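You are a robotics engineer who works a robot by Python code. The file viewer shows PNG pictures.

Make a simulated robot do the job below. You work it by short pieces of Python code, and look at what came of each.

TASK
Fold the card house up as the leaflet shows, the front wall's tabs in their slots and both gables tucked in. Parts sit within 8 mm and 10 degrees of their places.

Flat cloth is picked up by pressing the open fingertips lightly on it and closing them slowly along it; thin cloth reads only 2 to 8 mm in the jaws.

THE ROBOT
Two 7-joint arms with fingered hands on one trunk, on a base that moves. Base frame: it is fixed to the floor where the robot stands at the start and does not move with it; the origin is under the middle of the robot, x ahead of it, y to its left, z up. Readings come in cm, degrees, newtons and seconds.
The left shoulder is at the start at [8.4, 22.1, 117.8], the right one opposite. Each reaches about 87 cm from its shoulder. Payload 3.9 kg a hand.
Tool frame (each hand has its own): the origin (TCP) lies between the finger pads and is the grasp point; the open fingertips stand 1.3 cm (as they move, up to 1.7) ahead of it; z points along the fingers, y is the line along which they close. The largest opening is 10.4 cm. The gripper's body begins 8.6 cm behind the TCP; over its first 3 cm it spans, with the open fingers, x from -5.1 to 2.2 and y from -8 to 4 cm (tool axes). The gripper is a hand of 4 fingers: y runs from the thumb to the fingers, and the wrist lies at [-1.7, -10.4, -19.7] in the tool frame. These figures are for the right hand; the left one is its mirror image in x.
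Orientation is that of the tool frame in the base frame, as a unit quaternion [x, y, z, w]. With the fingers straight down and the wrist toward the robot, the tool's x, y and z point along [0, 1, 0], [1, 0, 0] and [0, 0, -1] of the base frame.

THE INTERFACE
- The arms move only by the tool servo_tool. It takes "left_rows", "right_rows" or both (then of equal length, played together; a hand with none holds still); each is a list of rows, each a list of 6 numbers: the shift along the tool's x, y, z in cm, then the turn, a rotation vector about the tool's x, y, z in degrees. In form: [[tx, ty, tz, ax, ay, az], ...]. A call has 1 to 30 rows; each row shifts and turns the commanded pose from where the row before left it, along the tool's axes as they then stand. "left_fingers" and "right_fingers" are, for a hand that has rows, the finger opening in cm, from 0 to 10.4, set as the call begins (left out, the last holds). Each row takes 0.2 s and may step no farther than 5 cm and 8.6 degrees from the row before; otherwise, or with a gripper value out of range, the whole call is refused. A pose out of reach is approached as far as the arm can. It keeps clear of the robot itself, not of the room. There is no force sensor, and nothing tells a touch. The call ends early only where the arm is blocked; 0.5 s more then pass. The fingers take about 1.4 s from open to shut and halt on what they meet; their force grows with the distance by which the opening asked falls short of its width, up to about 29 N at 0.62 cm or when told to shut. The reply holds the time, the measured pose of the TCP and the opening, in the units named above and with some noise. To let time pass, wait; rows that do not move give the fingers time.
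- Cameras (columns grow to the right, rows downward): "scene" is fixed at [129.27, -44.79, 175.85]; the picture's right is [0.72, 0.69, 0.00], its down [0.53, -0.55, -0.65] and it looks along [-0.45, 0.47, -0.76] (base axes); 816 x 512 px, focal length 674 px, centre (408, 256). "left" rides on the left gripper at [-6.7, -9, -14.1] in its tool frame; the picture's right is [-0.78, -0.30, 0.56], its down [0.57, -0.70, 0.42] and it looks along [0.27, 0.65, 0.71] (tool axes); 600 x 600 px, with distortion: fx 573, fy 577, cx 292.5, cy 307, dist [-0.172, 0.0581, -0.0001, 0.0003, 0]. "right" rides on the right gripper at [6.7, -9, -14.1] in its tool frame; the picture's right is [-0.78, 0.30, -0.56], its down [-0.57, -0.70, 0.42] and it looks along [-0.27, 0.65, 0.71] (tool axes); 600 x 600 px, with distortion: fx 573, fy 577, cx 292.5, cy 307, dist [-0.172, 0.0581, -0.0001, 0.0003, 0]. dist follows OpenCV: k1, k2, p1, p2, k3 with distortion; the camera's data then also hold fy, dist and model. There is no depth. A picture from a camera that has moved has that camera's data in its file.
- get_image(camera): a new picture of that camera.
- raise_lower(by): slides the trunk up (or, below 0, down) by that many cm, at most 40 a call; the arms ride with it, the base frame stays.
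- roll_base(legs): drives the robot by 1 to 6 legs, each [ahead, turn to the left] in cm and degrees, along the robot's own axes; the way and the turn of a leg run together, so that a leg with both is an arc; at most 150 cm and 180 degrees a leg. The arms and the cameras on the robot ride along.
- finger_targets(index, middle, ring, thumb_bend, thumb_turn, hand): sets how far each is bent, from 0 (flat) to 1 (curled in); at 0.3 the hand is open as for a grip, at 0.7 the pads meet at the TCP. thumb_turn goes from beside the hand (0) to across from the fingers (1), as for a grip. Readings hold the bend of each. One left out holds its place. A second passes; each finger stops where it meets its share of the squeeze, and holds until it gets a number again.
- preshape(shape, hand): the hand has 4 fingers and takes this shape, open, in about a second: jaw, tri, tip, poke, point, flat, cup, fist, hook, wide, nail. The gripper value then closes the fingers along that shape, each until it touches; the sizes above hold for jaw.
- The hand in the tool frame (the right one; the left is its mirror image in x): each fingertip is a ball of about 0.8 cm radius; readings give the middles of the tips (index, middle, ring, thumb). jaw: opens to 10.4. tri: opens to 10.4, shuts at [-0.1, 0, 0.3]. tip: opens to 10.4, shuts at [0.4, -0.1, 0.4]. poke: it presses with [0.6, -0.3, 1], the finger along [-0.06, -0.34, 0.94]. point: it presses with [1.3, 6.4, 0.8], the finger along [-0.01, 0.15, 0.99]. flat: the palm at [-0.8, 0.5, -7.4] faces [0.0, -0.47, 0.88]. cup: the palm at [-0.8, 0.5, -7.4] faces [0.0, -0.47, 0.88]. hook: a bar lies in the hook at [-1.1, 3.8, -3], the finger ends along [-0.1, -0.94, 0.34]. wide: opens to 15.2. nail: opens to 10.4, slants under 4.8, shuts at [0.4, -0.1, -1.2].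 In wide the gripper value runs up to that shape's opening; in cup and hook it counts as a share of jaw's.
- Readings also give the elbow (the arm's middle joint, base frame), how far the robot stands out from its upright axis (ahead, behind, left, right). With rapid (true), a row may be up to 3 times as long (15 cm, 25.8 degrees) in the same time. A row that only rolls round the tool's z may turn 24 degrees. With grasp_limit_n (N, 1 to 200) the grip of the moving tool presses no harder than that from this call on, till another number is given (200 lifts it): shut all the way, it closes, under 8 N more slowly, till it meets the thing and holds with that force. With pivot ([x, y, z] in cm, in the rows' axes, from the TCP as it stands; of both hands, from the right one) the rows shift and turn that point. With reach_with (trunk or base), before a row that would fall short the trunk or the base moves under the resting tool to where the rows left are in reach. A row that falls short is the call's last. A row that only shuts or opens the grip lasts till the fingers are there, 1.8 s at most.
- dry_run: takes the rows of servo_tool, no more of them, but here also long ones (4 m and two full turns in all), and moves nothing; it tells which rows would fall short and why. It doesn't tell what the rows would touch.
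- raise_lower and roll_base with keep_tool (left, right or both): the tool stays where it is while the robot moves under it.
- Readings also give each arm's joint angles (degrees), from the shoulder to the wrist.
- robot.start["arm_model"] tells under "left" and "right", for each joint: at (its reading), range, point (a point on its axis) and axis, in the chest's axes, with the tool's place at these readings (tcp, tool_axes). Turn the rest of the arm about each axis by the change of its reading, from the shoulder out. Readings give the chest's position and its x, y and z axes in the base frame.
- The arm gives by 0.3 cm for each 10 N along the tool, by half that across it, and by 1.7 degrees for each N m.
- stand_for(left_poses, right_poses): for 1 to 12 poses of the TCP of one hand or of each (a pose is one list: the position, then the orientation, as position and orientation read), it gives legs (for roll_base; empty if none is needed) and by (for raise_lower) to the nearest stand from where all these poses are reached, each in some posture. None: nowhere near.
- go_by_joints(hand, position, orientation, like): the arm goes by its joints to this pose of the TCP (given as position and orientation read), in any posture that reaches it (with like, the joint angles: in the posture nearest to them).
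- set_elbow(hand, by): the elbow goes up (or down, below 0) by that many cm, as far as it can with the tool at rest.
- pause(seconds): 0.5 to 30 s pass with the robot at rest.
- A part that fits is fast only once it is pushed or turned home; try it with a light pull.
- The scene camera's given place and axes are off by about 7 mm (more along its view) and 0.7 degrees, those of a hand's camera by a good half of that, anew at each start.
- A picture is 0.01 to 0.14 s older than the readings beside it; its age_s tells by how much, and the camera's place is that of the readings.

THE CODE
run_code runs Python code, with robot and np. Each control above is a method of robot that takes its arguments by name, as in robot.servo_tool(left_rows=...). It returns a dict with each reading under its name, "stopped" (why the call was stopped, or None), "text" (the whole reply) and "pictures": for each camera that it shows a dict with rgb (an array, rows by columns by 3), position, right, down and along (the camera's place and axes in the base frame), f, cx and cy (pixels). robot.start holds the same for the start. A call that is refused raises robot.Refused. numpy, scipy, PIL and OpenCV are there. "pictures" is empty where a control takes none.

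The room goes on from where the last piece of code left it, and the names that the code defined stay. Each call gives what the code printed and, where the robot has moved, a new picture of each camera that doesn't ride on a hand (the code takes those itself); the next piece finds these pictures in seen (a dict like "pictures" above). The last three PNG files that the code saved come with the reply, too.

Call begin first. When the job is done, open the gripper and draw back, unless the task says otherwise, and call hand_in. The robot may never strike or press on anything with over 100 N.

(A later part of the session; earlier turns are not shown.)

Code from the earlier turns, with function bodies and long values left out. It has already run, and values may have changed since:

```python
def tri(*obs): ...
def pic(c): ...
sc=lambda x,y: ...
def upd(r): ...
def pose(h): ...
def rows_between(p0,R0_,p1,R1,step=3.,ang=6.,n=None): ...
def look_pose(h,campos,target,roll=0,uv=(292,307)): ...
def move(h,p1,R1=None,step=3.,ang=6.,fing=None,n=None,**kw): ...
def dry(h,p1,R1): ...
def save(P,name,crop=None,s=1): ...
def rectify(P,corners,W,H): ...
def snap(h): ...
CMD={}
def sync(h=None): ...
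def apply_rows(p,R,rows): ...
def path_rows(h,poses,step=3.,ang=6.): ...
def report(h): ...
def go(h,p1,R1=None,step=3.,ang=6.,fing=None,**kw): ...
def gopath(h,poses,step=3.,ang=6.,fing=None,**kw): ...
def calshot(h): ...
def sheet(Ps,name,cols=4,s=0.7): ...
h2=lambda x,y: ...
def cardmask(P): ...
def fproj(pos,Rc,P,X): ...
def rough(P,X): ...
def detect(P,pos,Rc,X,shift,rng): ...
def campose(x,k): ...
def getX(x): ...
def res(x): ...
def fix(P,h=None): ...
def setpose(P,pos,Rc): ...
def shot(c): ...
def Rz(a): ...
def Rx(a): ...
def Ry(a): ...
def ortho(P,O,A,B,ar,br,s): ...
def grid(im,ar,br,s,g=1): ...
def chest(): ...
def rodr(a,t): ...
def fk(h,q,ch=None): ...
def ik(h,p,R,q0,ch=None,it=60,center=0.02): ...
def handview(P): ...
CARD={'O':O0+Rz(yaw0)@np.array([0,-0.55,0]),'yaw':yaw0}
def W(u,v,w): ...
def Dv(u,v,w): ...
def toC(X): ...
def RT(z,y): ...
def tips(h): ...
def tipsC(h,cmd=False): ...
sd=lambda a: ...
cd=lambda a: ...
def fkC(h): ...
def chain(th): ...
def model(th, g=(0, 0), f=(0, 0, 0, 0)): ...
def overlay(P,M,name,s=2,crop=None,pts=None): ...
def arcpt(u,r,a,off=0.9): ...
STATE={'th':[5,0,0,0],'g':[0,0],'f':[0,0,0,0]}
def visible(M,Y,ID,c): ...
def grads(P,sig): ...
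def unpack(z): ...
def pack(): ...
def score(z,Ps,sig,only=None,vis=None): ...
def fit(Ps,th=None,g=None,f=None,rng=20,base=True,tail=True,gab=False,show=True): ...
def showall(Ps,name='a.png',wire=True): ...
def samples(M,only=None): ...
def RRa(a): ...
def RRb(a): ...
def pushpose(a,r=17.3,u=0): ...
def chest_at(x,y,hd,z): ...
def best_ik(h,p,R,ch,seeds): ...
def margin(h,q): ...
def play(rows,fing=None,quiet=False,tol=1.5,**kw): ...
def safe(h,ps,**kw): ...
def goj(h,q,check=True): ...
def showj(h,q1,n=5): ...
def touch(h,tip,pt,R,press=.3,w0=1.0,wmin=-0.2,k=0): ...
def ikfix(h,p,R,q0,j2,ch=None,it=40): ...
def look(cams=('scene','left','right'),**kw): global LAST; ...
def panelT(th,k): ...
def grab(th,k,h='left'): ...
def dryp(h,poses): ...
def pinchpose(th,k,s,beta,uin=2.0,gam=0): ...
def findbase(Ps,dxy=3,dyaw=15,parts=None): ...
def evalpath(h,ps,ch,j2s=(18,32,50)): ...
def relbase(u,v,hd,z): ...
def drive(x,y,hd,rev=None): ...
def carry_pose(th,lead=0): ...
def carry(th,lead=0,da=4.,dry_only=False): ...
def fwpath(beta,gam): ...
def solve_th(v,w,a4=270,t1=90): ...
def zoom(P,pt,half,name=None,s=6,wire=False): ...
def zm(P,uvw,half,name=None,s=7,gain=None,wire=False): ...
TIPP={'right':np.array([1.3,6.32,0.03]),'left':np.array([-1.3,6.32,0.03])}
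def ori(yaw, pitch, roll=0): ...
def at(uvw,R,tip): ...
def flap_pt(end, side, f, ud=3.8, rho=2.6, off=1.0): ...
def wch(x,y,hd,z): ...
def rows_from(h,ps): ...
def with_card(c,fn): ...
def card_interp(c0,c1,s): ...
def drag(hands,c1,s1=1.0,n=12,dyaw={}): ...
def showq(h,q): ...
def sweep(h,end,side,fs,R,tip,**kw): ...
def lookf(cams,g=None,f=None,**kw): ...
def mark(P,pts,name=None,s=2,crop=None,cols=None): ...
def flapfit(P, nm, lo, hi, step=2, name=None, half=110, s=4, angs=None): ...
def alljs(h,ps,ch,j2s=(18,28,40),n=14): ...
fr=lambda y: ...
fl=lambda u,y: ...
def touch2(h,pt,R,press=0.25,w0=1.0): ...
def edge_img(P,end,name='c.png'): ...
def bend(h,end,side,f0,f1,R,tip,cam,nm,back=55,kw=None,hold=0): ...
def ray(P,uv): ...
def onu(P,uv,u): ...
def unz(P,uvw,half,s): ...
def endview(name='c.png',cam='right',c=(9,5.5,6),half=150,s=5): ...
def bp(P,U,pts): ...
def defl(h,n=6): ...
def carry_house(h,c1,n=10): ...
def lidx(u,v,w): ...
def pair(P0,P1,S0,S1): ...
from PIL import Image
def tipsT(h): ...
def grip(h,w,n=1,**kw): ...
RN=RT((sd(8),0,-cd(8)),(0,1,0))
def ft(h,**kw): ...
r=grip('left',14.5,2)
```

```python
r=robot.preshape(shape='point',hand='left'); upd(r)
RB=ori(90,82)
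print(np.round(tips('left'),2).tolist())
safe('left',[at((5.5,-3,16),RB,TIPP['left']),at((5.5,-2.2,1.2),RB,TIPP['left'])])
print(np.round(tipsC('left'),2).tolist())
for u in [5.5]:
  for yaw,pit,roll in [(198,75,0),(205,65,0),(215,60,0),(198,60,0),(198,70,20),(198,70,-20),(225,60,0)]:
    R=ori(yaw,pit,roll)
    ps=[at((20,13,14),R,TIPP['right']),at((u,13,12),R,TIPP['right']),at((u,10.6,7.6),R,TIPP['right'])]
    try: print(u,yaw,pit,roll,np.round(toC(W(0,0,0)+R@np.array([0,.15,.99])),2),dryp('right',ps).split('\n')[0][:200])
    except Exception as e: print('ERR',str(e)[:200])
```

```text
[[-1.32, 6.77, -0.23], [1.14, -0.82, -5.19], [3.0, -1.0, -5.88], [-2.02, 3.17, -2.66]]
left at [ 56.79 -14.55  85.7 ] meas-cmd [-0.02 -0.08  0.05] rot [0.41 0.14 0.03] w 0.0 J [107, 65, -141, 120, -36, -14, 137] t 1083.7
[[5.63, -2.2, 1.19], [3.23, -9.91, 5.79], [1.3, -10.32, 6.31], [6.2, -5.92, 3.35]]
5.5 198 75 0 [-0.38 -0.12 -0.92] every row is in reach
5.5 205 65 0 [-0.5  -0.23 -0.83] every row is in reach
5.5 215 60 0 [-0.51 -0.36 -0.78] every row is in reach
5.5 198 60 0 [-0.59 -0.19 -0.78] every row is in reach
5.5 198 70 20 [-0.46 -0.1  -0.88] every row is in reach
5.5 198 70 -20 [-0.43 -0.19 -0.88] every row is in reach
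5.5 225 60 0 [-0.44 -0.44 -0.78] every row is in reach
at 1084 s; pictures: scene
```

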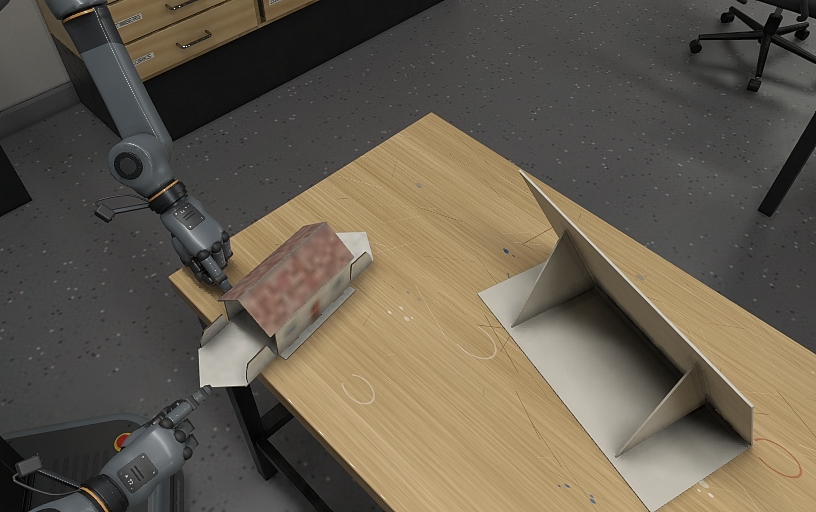

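```python
go('left',*at((5.5,-1.02,0.5),RB,TIPP['left']),step=0.6)
print(np.round(tipsC('left'),2).tolist())
for yaw,pit in [(245,58),(235,58),(225,60)]:
    RP=ori(yaw,pit)
    ps=[at((22,14,14),RP,TIPP['right']),at((5.5,13,11),RP,TIPP['right']),at((5.5,10.4,7.4),RP,TIPP['right'])]
    t=dryp('right',ps); print(yaw,t.split('\n')[0][:200])
    if t.startswith('every'): break
safe('right',ps[:2]+[at((5.5,11.6,8.9),RP,TIPP['right'])])
print(np.round(tipsC('right'),2).tolist())
out=look()
```

```text
left at [ 57.91 -14.15  84.83] meas-cmd [-0.07  0.18 -0.12] rot [0.4  0.3  0.03] w 0.0 J [105, 62, -139, 118, -35, -15, 138] t 1084.8
[[5.37, -1.04, 0.3], [2.97, -8.74, 4.93], [1.04, -9.14, 5.44], [5.93, -4.75, 2.47]]
245 every row is in reach
right at [ 82.32 -13.77  91.07] meas-cmd [-0.07  0.05  0.19] rot [-0.01 -0.06 -0.12] w 9.63 J [69, 35, -93, 24, -8, 97, 62] t 1092.5
[[5.54, 11.54, 9.09], [7.06, 20.63, 10.12], [5.59, 21.93, 10.41], [7.66, 15.12, 9.55]]
FIT O [64.64 -9.19 85.3 ] yaw -83.5 th [92.7 47.9 80.6 50.4] cum [ 92.7 140.6 221.2 271.6] g [-0. -0.] f [93. 94. 98. 97.] tip [11.11 -0.12] score 251
at 1092 s; pictures: scene, a.png, b.png
```

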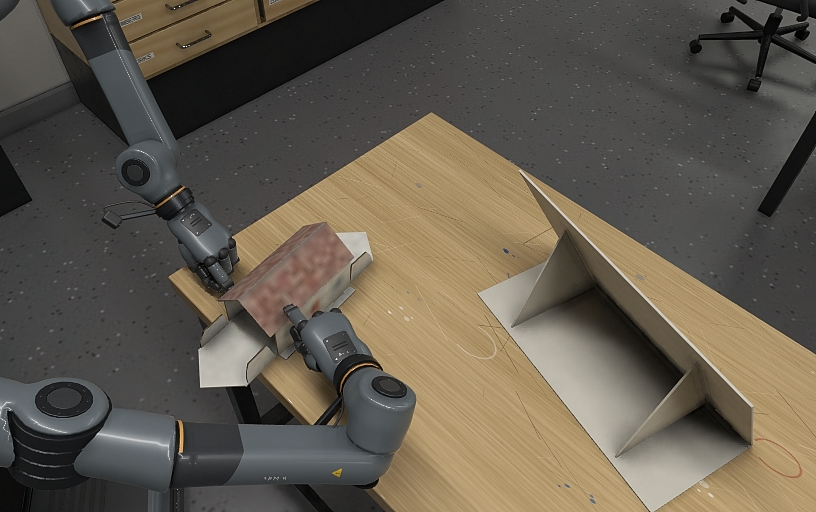

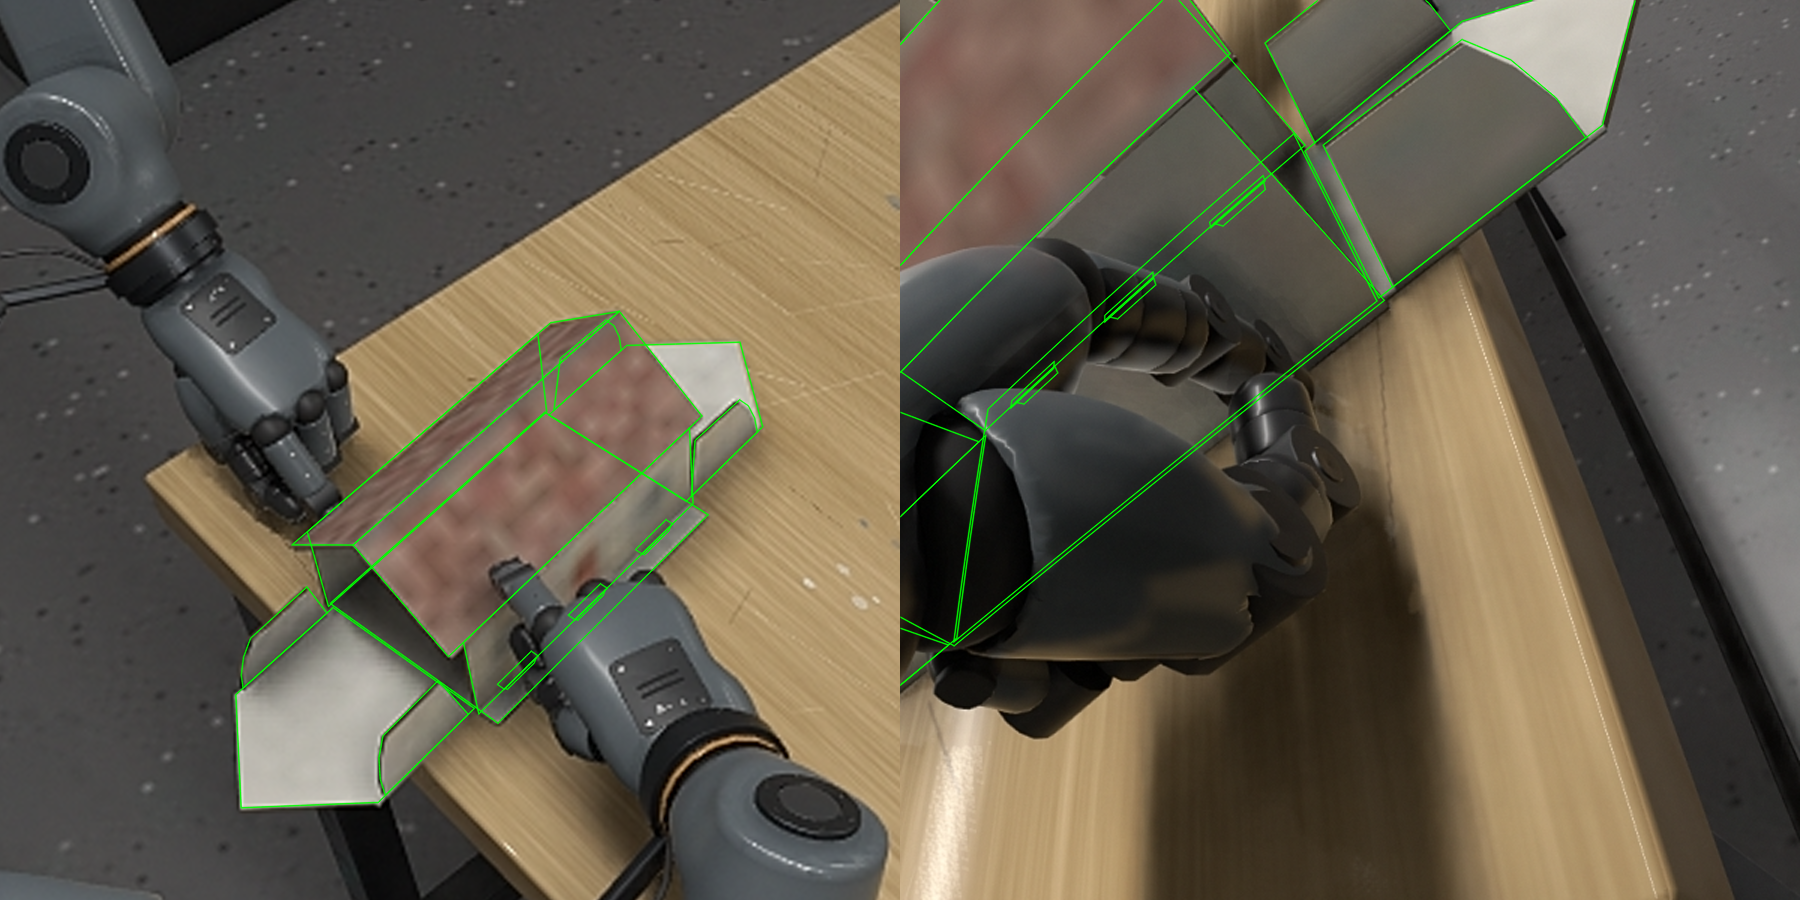

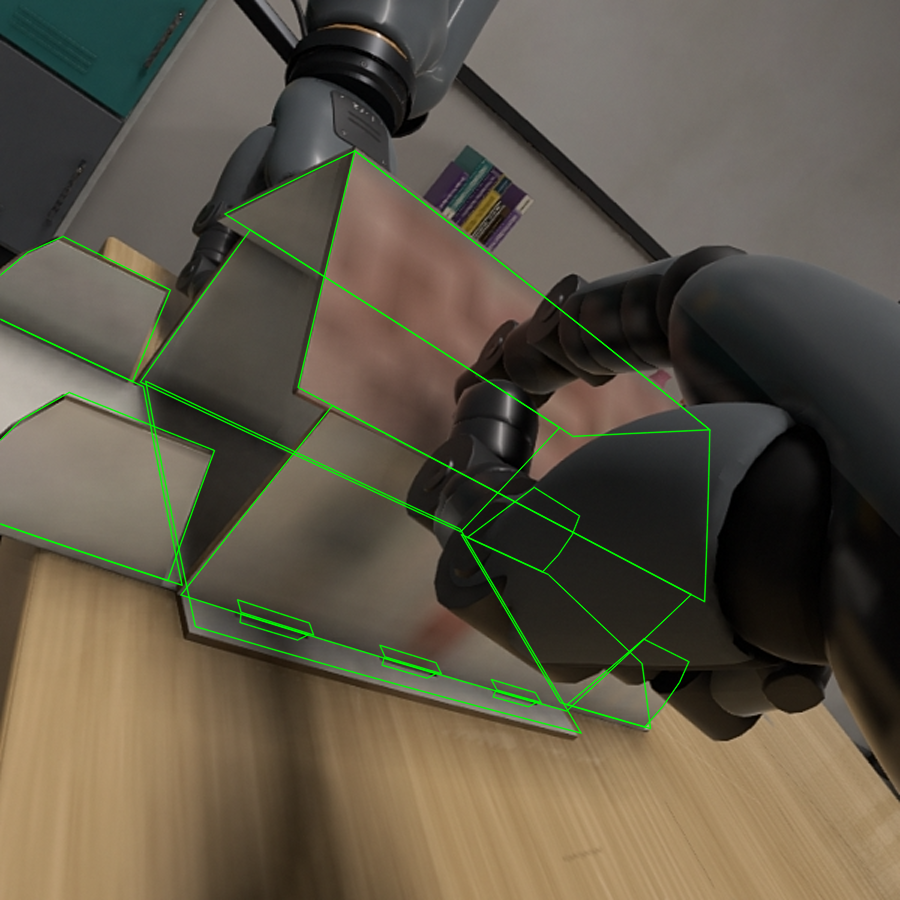

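```python
def qfit(cams=('scene','left','right')):
    Ps=[shot(c) for c in cams]
    try:
        return fit(Ps,show=False,rng=8)
    except Exception as e:
        print('fit err',e); raise
p0=np.array([5.5,11.4,8.1]); d=np.array([0,-0.8,-0.6])
O0=CARD['O'].copy(); Y0=CARD['yaw']
PW0=W(*p0); DW=W(*d)-W(0,0,0)
def push(s):
    go('right',PW0+DW*s-RP@TIPP['right'],RP,step=0.4)
    print('  s',s,'Rtip',np.round(tipsC('right')[0],2),'Ltip',np.round(tipsC('left')[0],2)); report('left')
for s in [0,0.5,0.9]:
    push(s); look()
```

```text
right at [ 82.01 -13.86  90.16] meas-cmd [-0.09 -0.05  0.08] rot [-0.05  0.   -0.  ] w 9.63 J [68, 35, -93, 24, -8, 96, 61] t 1093.5
  s 0 Rtip [ 5.64 11.32  8.18] Ltip [ 5.5  -0.92  0.45]
left at [ 57.94 -14.18  84.95] meas-cmd [-0.04  0.15 -0.  ] rot [0.32 0.06 0.1 ] w 0.0 J [105, 62, -139, 118, -36, -15, 138] t 1093.5
FIT O [64.56 -9.21 85.3 ] yaw -83.3 th [94.3 45.5 82.  49.7] cum [ 94.3 139.8 221.8 271.4] g [-0. -0.] f [93. 94. 98. 97.] tip [11.22 -0.11] score 260
right at [ 81.7  -13.89  90.05] meas-cmd [-0.01 -0.04  0.27] rot [ 0.11  0.16 -0.13] w 9.63 J [68, 36, -92, 27, -8, 95, 62] t 1094.1
  s 0.5 Rtip [ 5.66 11.17  8.16] Ltip [ 5.41 -0.97  0.52]
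left at [ 57.93 -14.2   84.97] meas-cmd [-0.05  0.13  0.02] rot [0.41 0.14 0.03] w 0.0 J [105, 62, -139, 118, -36, -15, 138] t 1094.1
FIT O [64.33 -9.26 85.3 ] yaw -84.0 th [94.  46.1 81.8 50.2] cum [ 94.  140.2 221.9 272.1] g [-0. -0.] f [93. 94. 98. 97.] tip [11.12 -0.16] score 265
right at [ 81.43 -14.01  89.91] meas-cmd [ 0.04 -0.12  0.37] rot [0.23 0.65 0.02] w 0.0 J [67, 36, -92, 28, -8, 94, 62] t 1095.2
  s 0.9 Rtip [ 5.49 11.11  8.04] Ltip [ 5.41 -1.02  0.37]
left at [ 57.92 -14.25  84.87] meas-cmd [-0.06  0.08 -0.08] rot [ 0.42 -0.02  0.03] w 9.58 J [105, 63, -139, 118, -36, -15, 138] t 1095.2
FIT O [64.13 -9.32 85.3 ] yaw -83.7 th [93.3 46.9 81.6 49.9] cum [ 93.3 140.2 221.8 271.7] g [-0. -0.] f [93. 94. 98. 97.] tip [11.1  -0.16] score 257
at 1095 s; pictures: scene, a.png, b.png
```

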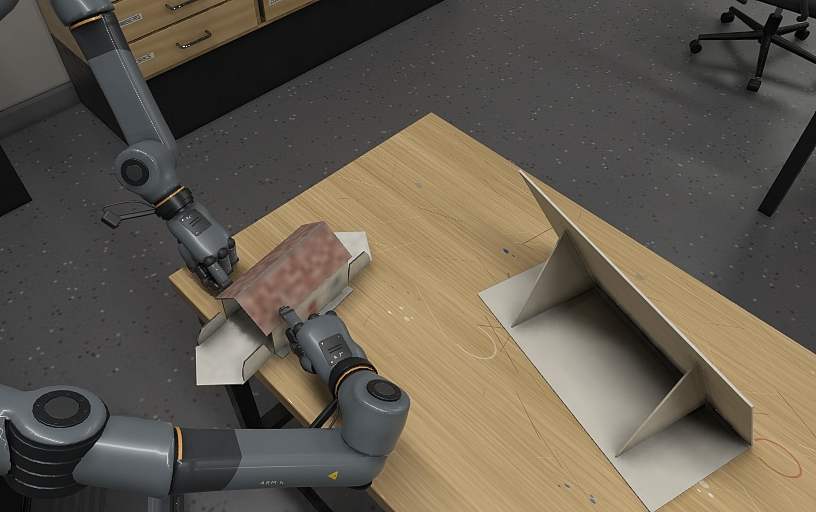

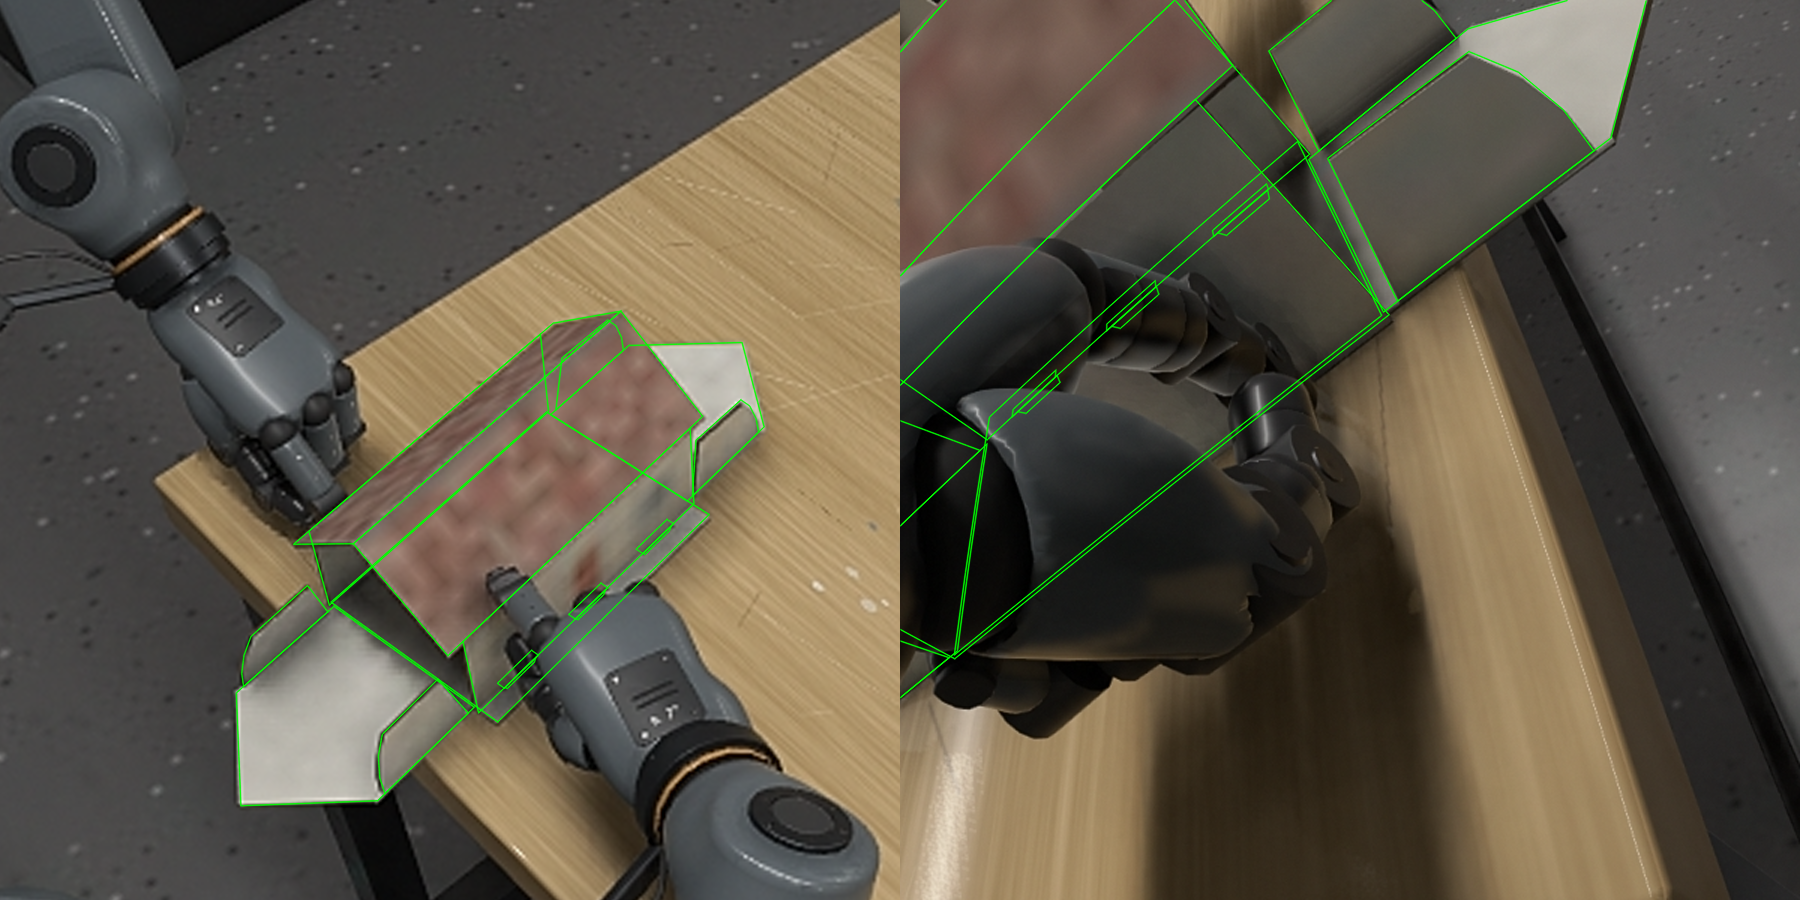

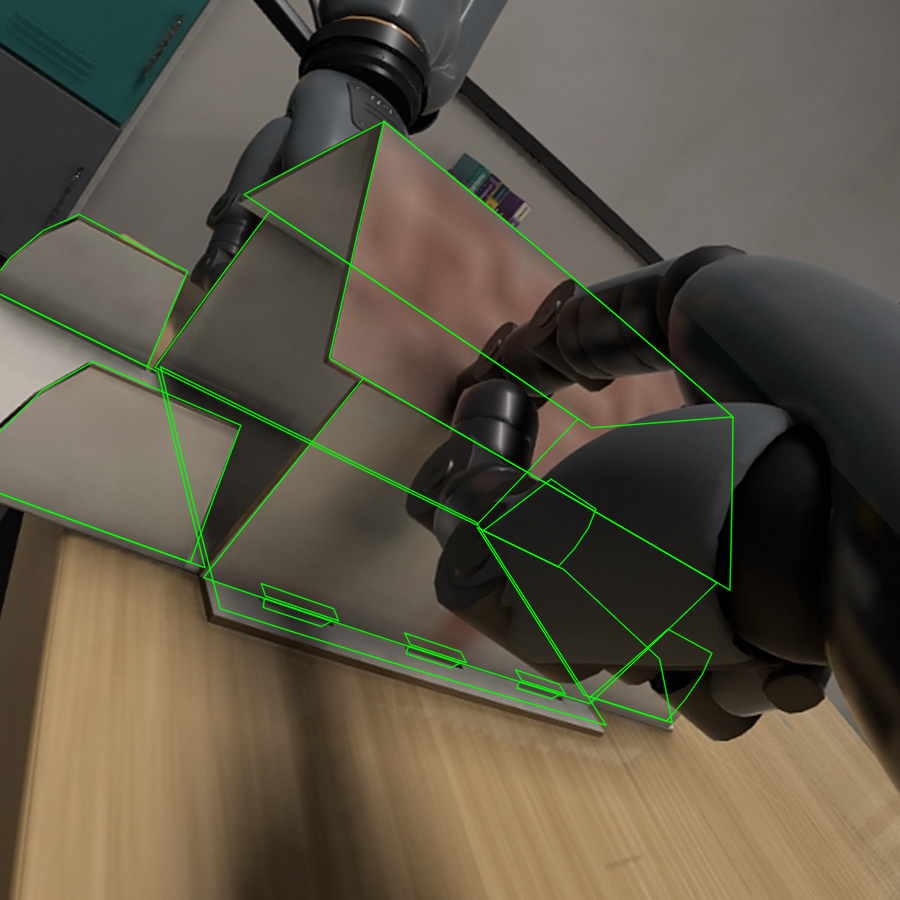

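```python
def nudge(h,duvw,step=0.4):
    p,R=CMD[h]
    go(h,p+W(*duvw)-W(0,0,0),R,step=step)
def st():
    print('   Rtip',np.round(tipsC('right')[0],2),'Ltip',np.round(tipsC('left')[0],2),'tipsT',np.round(tips('left')[0],2),np.round(tips('right')[0],2))
    for h in ['left','right']: print('   ',h,defl(h))
nudge('left',(0,0.5,-0.1)); look(); st()
nudge('right',(0,-0.4,-0.2)); look(); st()
```

```text
left at [ 58.07 -14.3   85.04] meas-cmd [-0.41 -0.03  0.19] rot [ 0.03 -0.29 -0.  ] w 9.58 J [104, 63, -138, 118, -36, -14, 138] t 1096.1
FIT O [64.24 -9.32 85.3 ] yaw -83.9 th [93.4 46.7 82.1 49.9] cum [ 93.4 140.1 222.2 272.1] g [-0. -0.] f [93. 94. 98. 97.] tip [11.02 -0.18] score 256
   Rtip [ 5.48 11.2   8.06] Ltip [ 5.43 -0.93  0.42] tipsT [-1.21  5.76  0.15] [1.27 6.35 0.  ]
    left (array([-0.  , -0.47, -0.06]), array([-0.17, -0.16,  0.01]))
    right (array([0.18, 0.08, 0.74]), array([-1.23,  0.45, -0.05]))
right at [ 81.15 -14.12  90.22] meas-cmd [ 0.16 -0.19  0.88] rot [0.39 1.49 0.09] w 0.01 J [67, 36, -91, 28, -8, 95, 62] t 1103.7
FIT O [64.06 -9.23 85.3 ] yaw -83.3 th [90.9 49.2 82.3 48.3] cum [ 90.9 140.2 222.5 270.7] g [-0. -0.] f [93. 94. 98. 97.] tip [10.87 -0.2 ] score 221
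   Rtip [ 5.8  10.9   8.67] Ltip [ 5.6  -0.46  0.47] tipsT [-1.32  6.28  0.03] [ 1.36  6.6  -0.12]
    left (array([-0.02, -0.51,  0.05]), array([-0.05, -0.12,  0.02]))
    right (array([0.24, 0.17, 0.85]), array([-1.42,  0.56, -0.03]))
at 1110 s; pictures: scene, a.png, b.png
```

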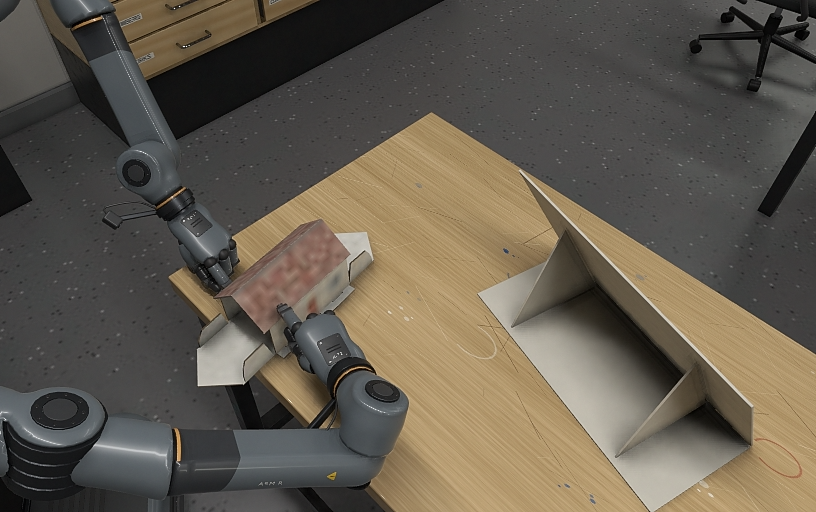

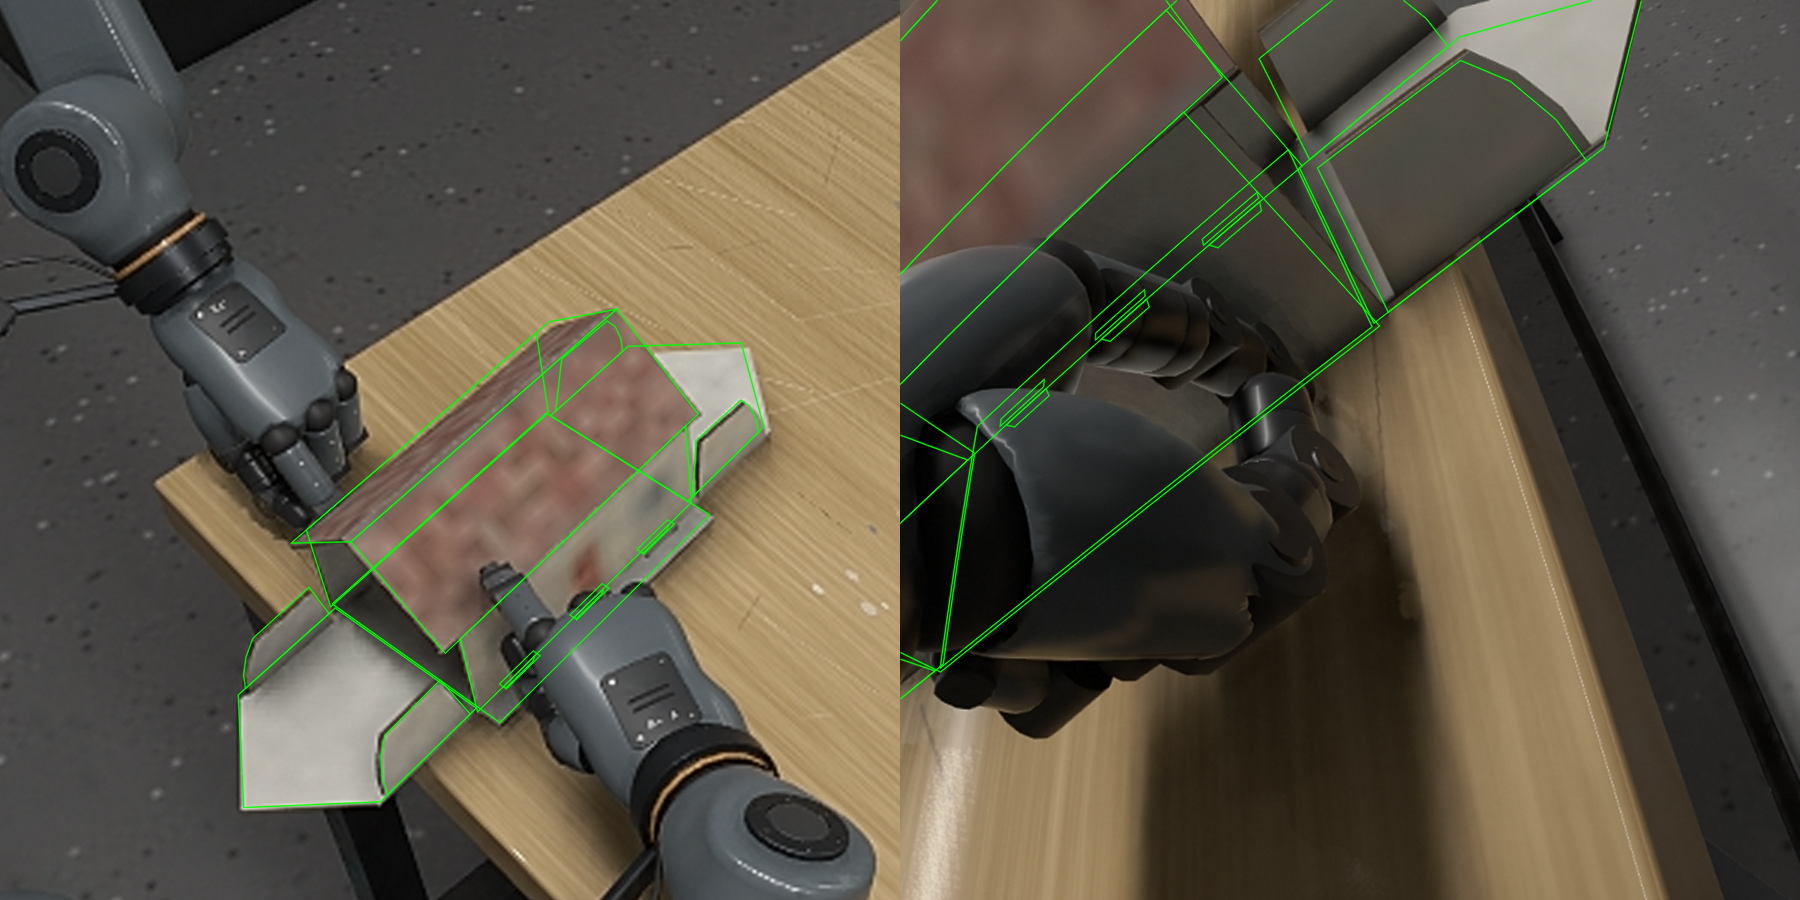

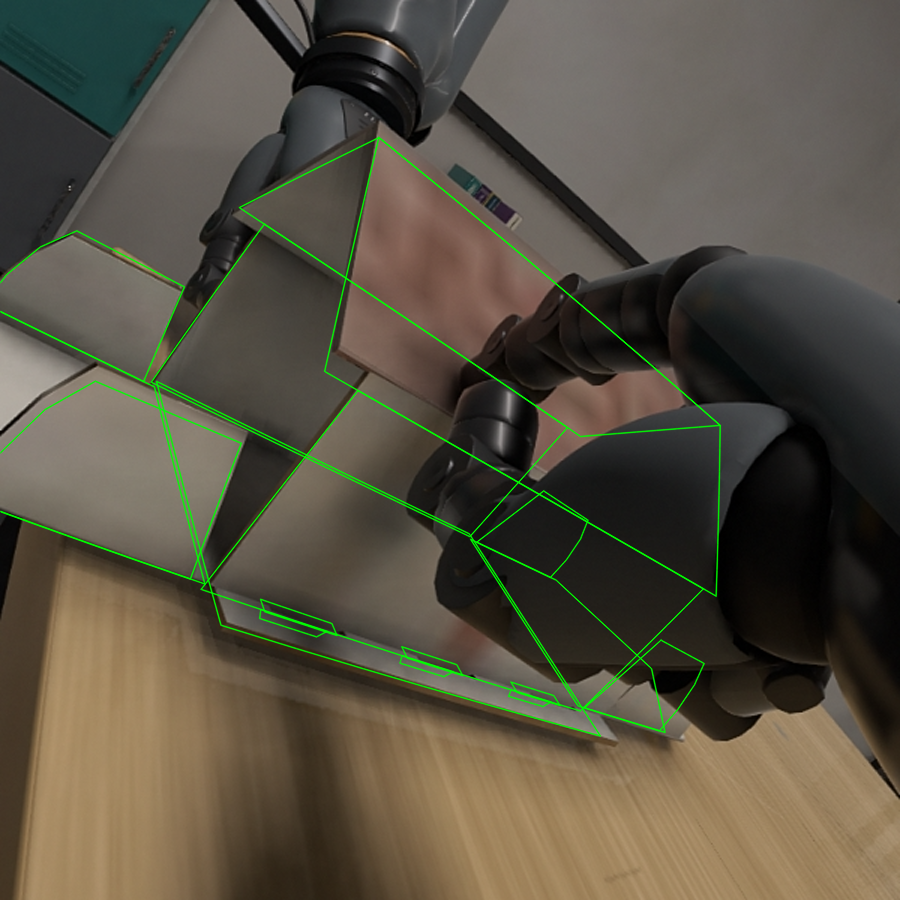

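```python
nudge('left',(0,-0.4,0.1),step=0.2)
nudge('right',(0,0.8,0.3),step=0.25)
nudge('right',(0,1.2,1.5),step=0.6)
nudge('left',(0,-1.5,0.8),step=0.6)
look()
pe=look_pose('right',W(41,5.5,10),W(10,5.5,4),0,(190,215))
p,R=CMD['right']
ps=[(p+W(6,3,4)-W(0,0,0),R),(p+W(20,2,4)-W(0,0,0),R),pe]
print(dryp('right',ps))
```

```text
left at [ 57.77 -14.3   84.72] meas-cmd [-0.31  0.02 -0.23] rot [-0.17  0.52 -0.26] w 0.0 J [104, 63, -139, 118, -35, -14, 137] t 1111.2
right at [ 81.47 -13.92  90.06] meas-cmd [-0.32 -0.08  0.42] rot [0.19 0.64 0.46] w 0.0 J [68, 35, -92, 25, -8, 96, 61] t 1112.5
right at [ 82.73 -13.8   91.33] meas-cmd [-0.25 -0.1   0.19] rot [ 0.19 -0.04  0.26] w 9.6 J [69, 32, -94, 18, -7, 100, 61] t 1113.7
left at [ 56.39 -14.4   85.77] meas-cmd [-0.2   0.09  0.02] rot [-0.    0.04  0.16] w 9.59 J [106, 66, -140, 121, -36, -14, 136] t 1114.7
FIT O [65.16 -9.27 85.3 ] yaw -83.4 th [92.2 46.8 82.1 47.4] cum [ 92.2 139.  221.1 268.5] g [-0. -0.] f [93. 94. 98. 97.] tip [11.3   0.04] score 264
every row is in reach
right fingertips at the last pose, as now bent (base frame): [[77.4, -28.8, 89.7], [80.0, -37.6, 88.8], [81.7, -38.1, 87.9], [77.3, -32.9, 90.3]]
at 1115 s; pictures: scene, a.png, b.png
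```

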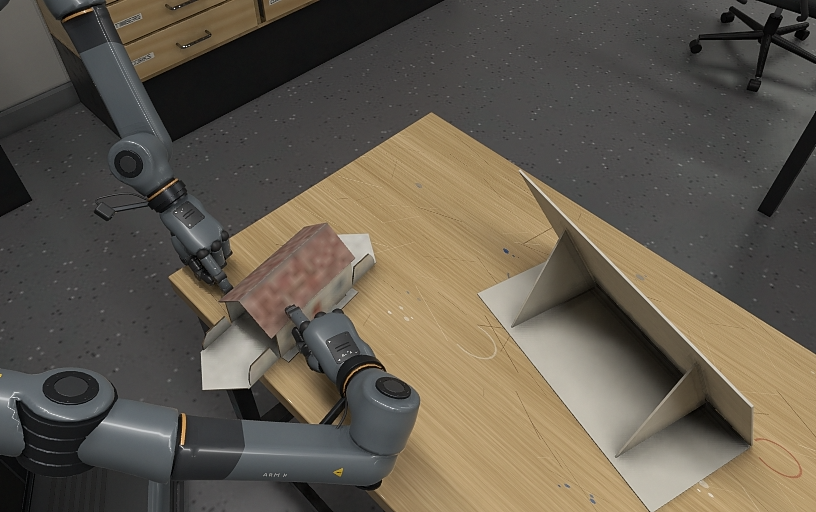

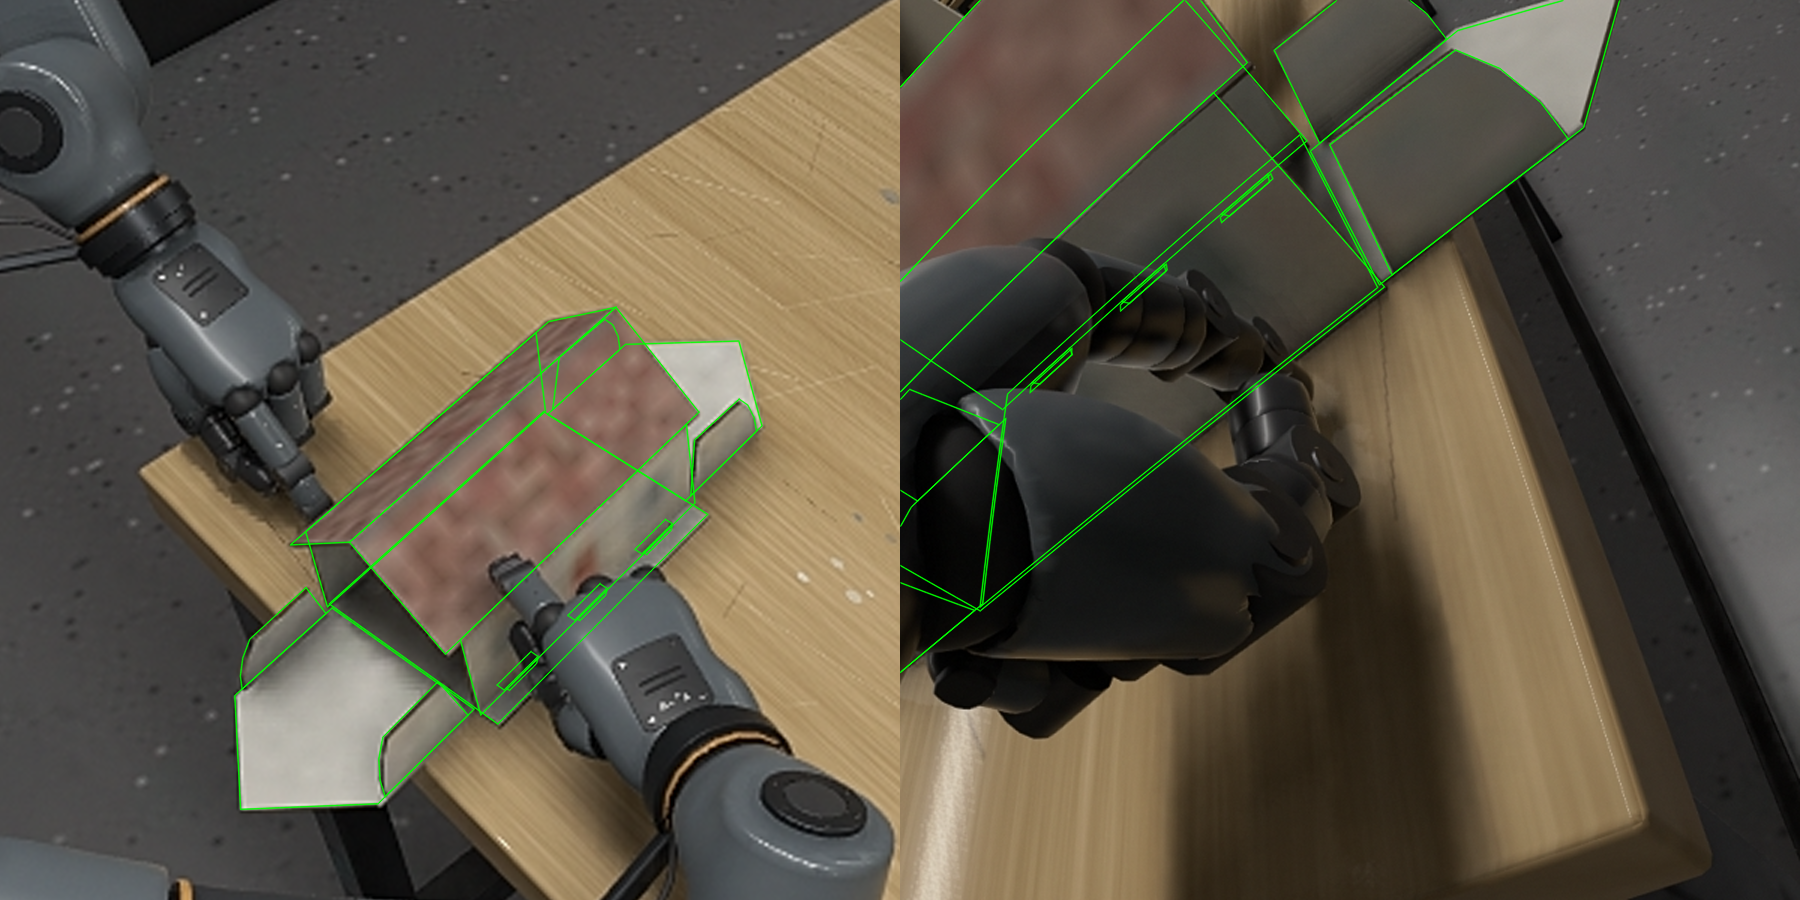

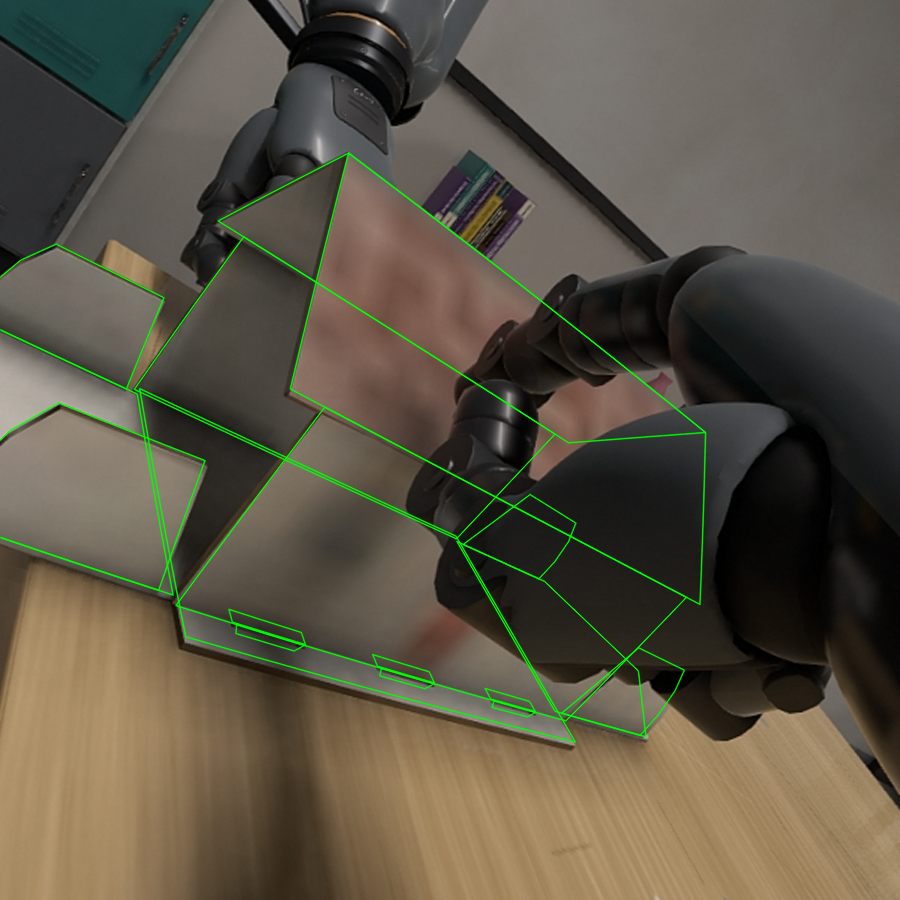

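```python
safe('right',ps)
P,U=endview(c=(10,5.5,5))
Pr=shot('right'); Image.fromarray(Pr['rgb']).save('r.png')
```

```text
right at [ 76.54 -34.04  86.14] meas-cmd [-0.04 -0.1   0.07] rot [ 0.08 -0.02 -0.13] w 9.6 J [28, 101, -81, 133, 71, 31, 26] t 1119.5
at 1120 s; pictures: scene, c.png, r.png
```

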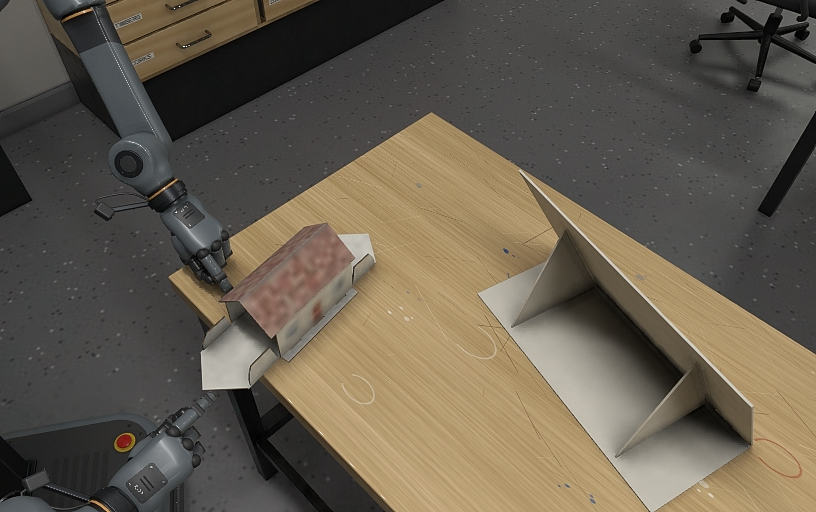

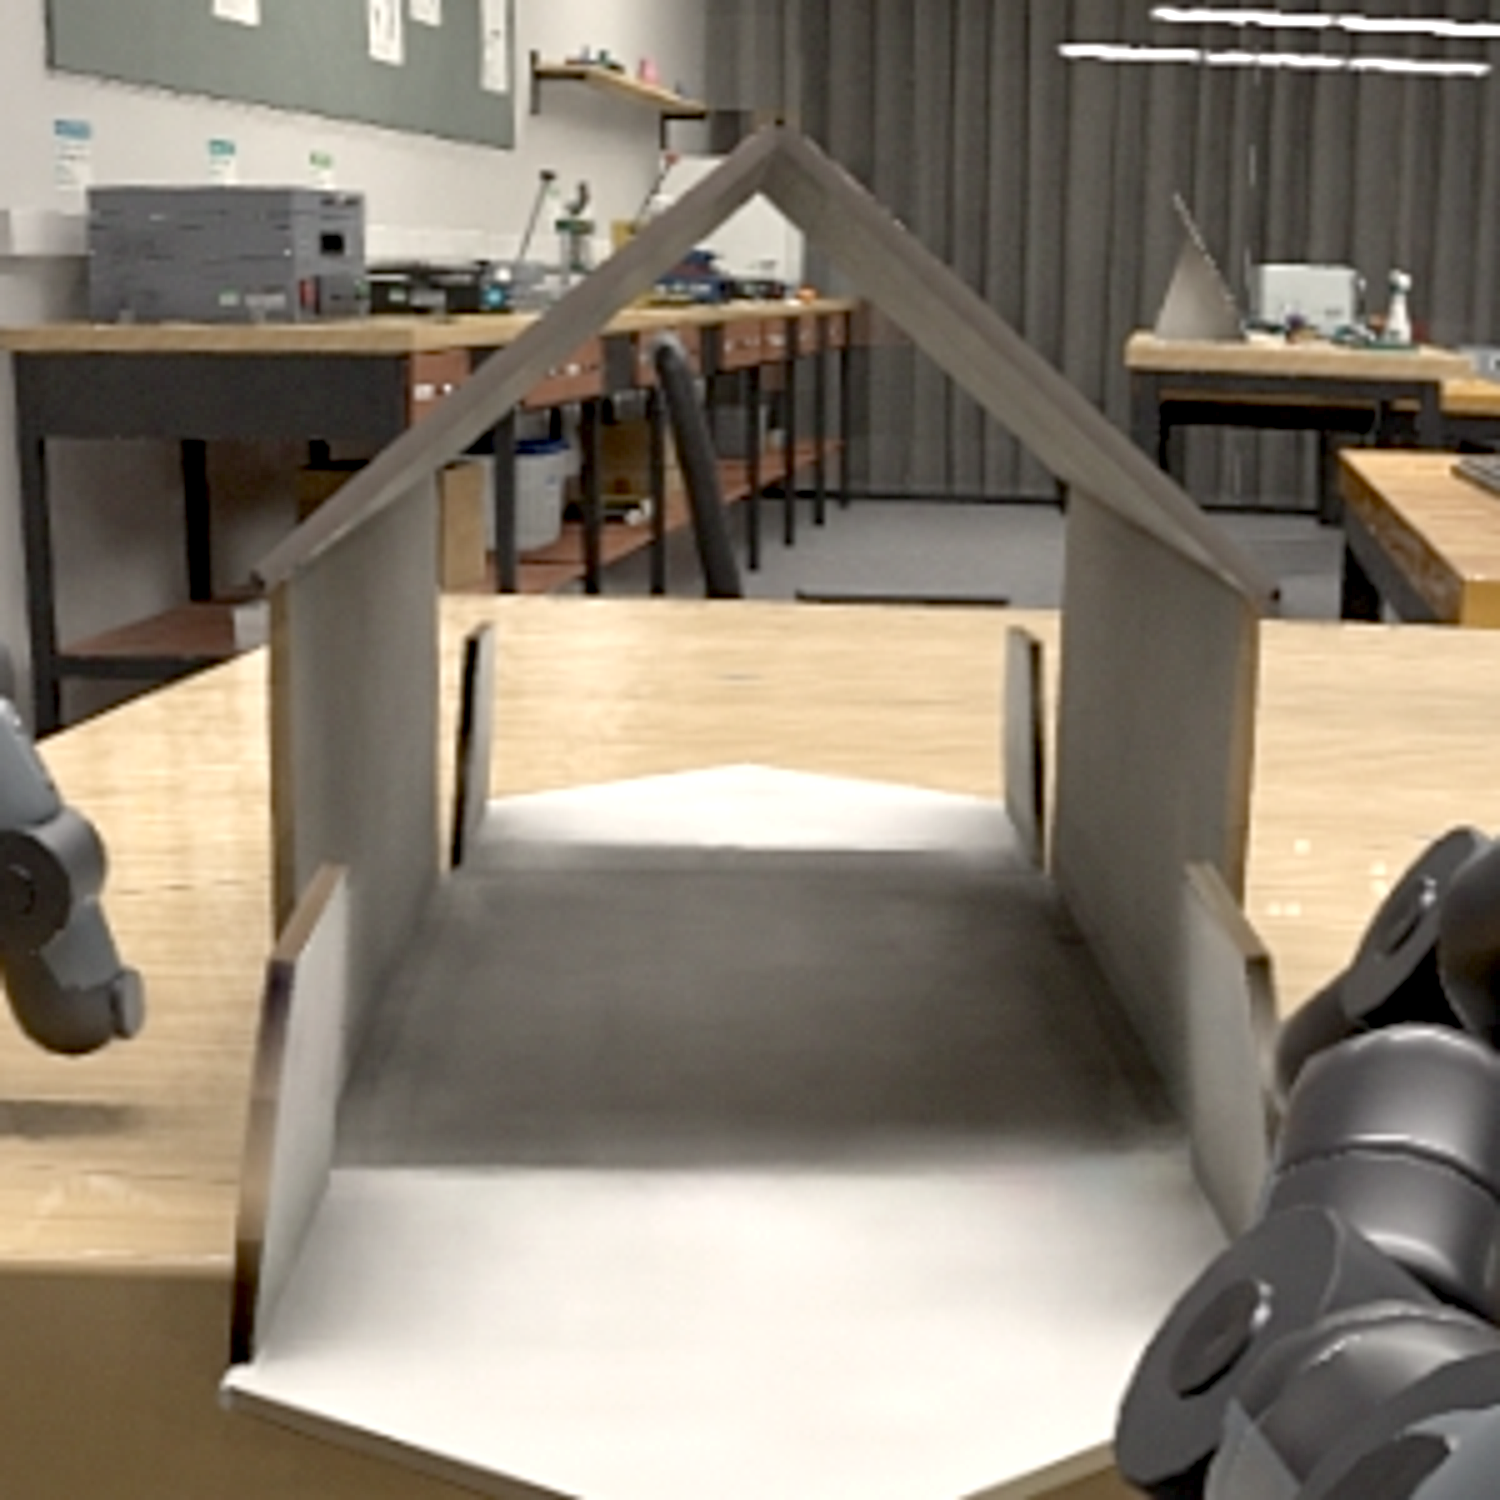

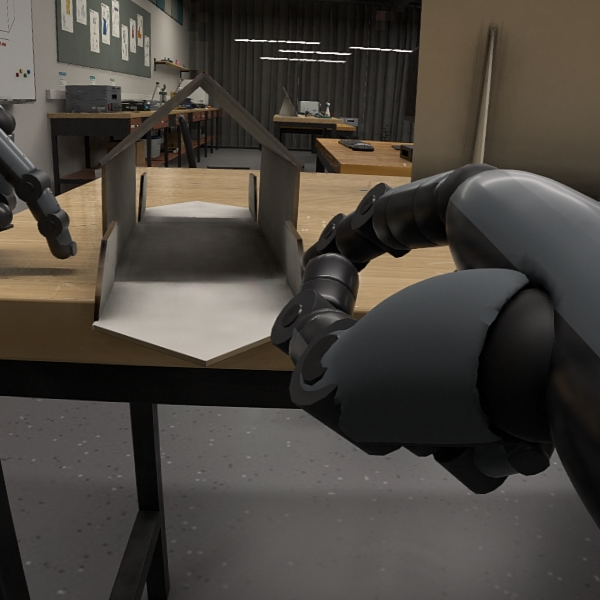

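```python
STATE['th']=np.array([90.6,49.7,80.7,49.5])
p,R=CMD['left']
RF=RT((-sd(17),0,-cd(17)),(0,1,0))
ps=[(p+np.array([0,0,17.]),R),(W(8,3,18),RF),(W(13.2,5.48,14),RF),(W(12.9,5.48,3.2),RF)]
print(dryp('left',ps))
safe('left',ps[:3])
r=robot.preshape(shape='tip',hand='left'); upd(r)
for w in [8,7,6,5]:
    r=grip('left',w,3); print(w,r['left_grip_width'],np.round(tips('left'),2).tolist())
out=look()
```

```text
every row is in reach
left fingertips at the last pose, as now bent (base frame): [[78.4, -21.9, 87.9], [71.4, -22.1, 94.0], [70.9, -20.4, 95.0], [75.3, -23.6, 90.2]]
left at [ 72.12 -21.82  99.38] meas-cmd [ 0.   -0.07  0.08] rot [ 0.11  0.03 -0.19] w 9.59 J [127, 38, -117, 122, 58, -40, 76] t 1122.9
8 8.36 [[-1.12, 4.76, 0.41], [1.07, -0.45, -4.59], [3.03, -0.65, -5.44], [-0.09, -4.93, 0.29]]
7 7.08 [[-1.05, 4.18, 0.39], [1.13, -0.31, -4.64], [3.03, -0.65, -5.44], [0.03, -4.34, 0.25]]
6 6.04 [[-1.02, 3.64, 0.38], [1.13, -0.31, -4.64], [3.03, -0.65, -5.44], [-0.03, -3.87, 0.25]]
5 4.86 [[-1.03, 3.16, 0.43], [1.13, -0.31, -4.64], [3.03, -0.65, -5.44], [-0.07, -3.38, 0.31]]
FIT O [65.24 -9.27 85.3 ] yaw -83.0 th [90.4 50.6 79.1 50.3] cum [ 90.4 141.  220.1 270.4] g [-0. -0.] f [93. 94. 98. 97.] tip [11.1  -0.06] score 312
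at 1130 s; pictures: scene, a.png, b.png
```

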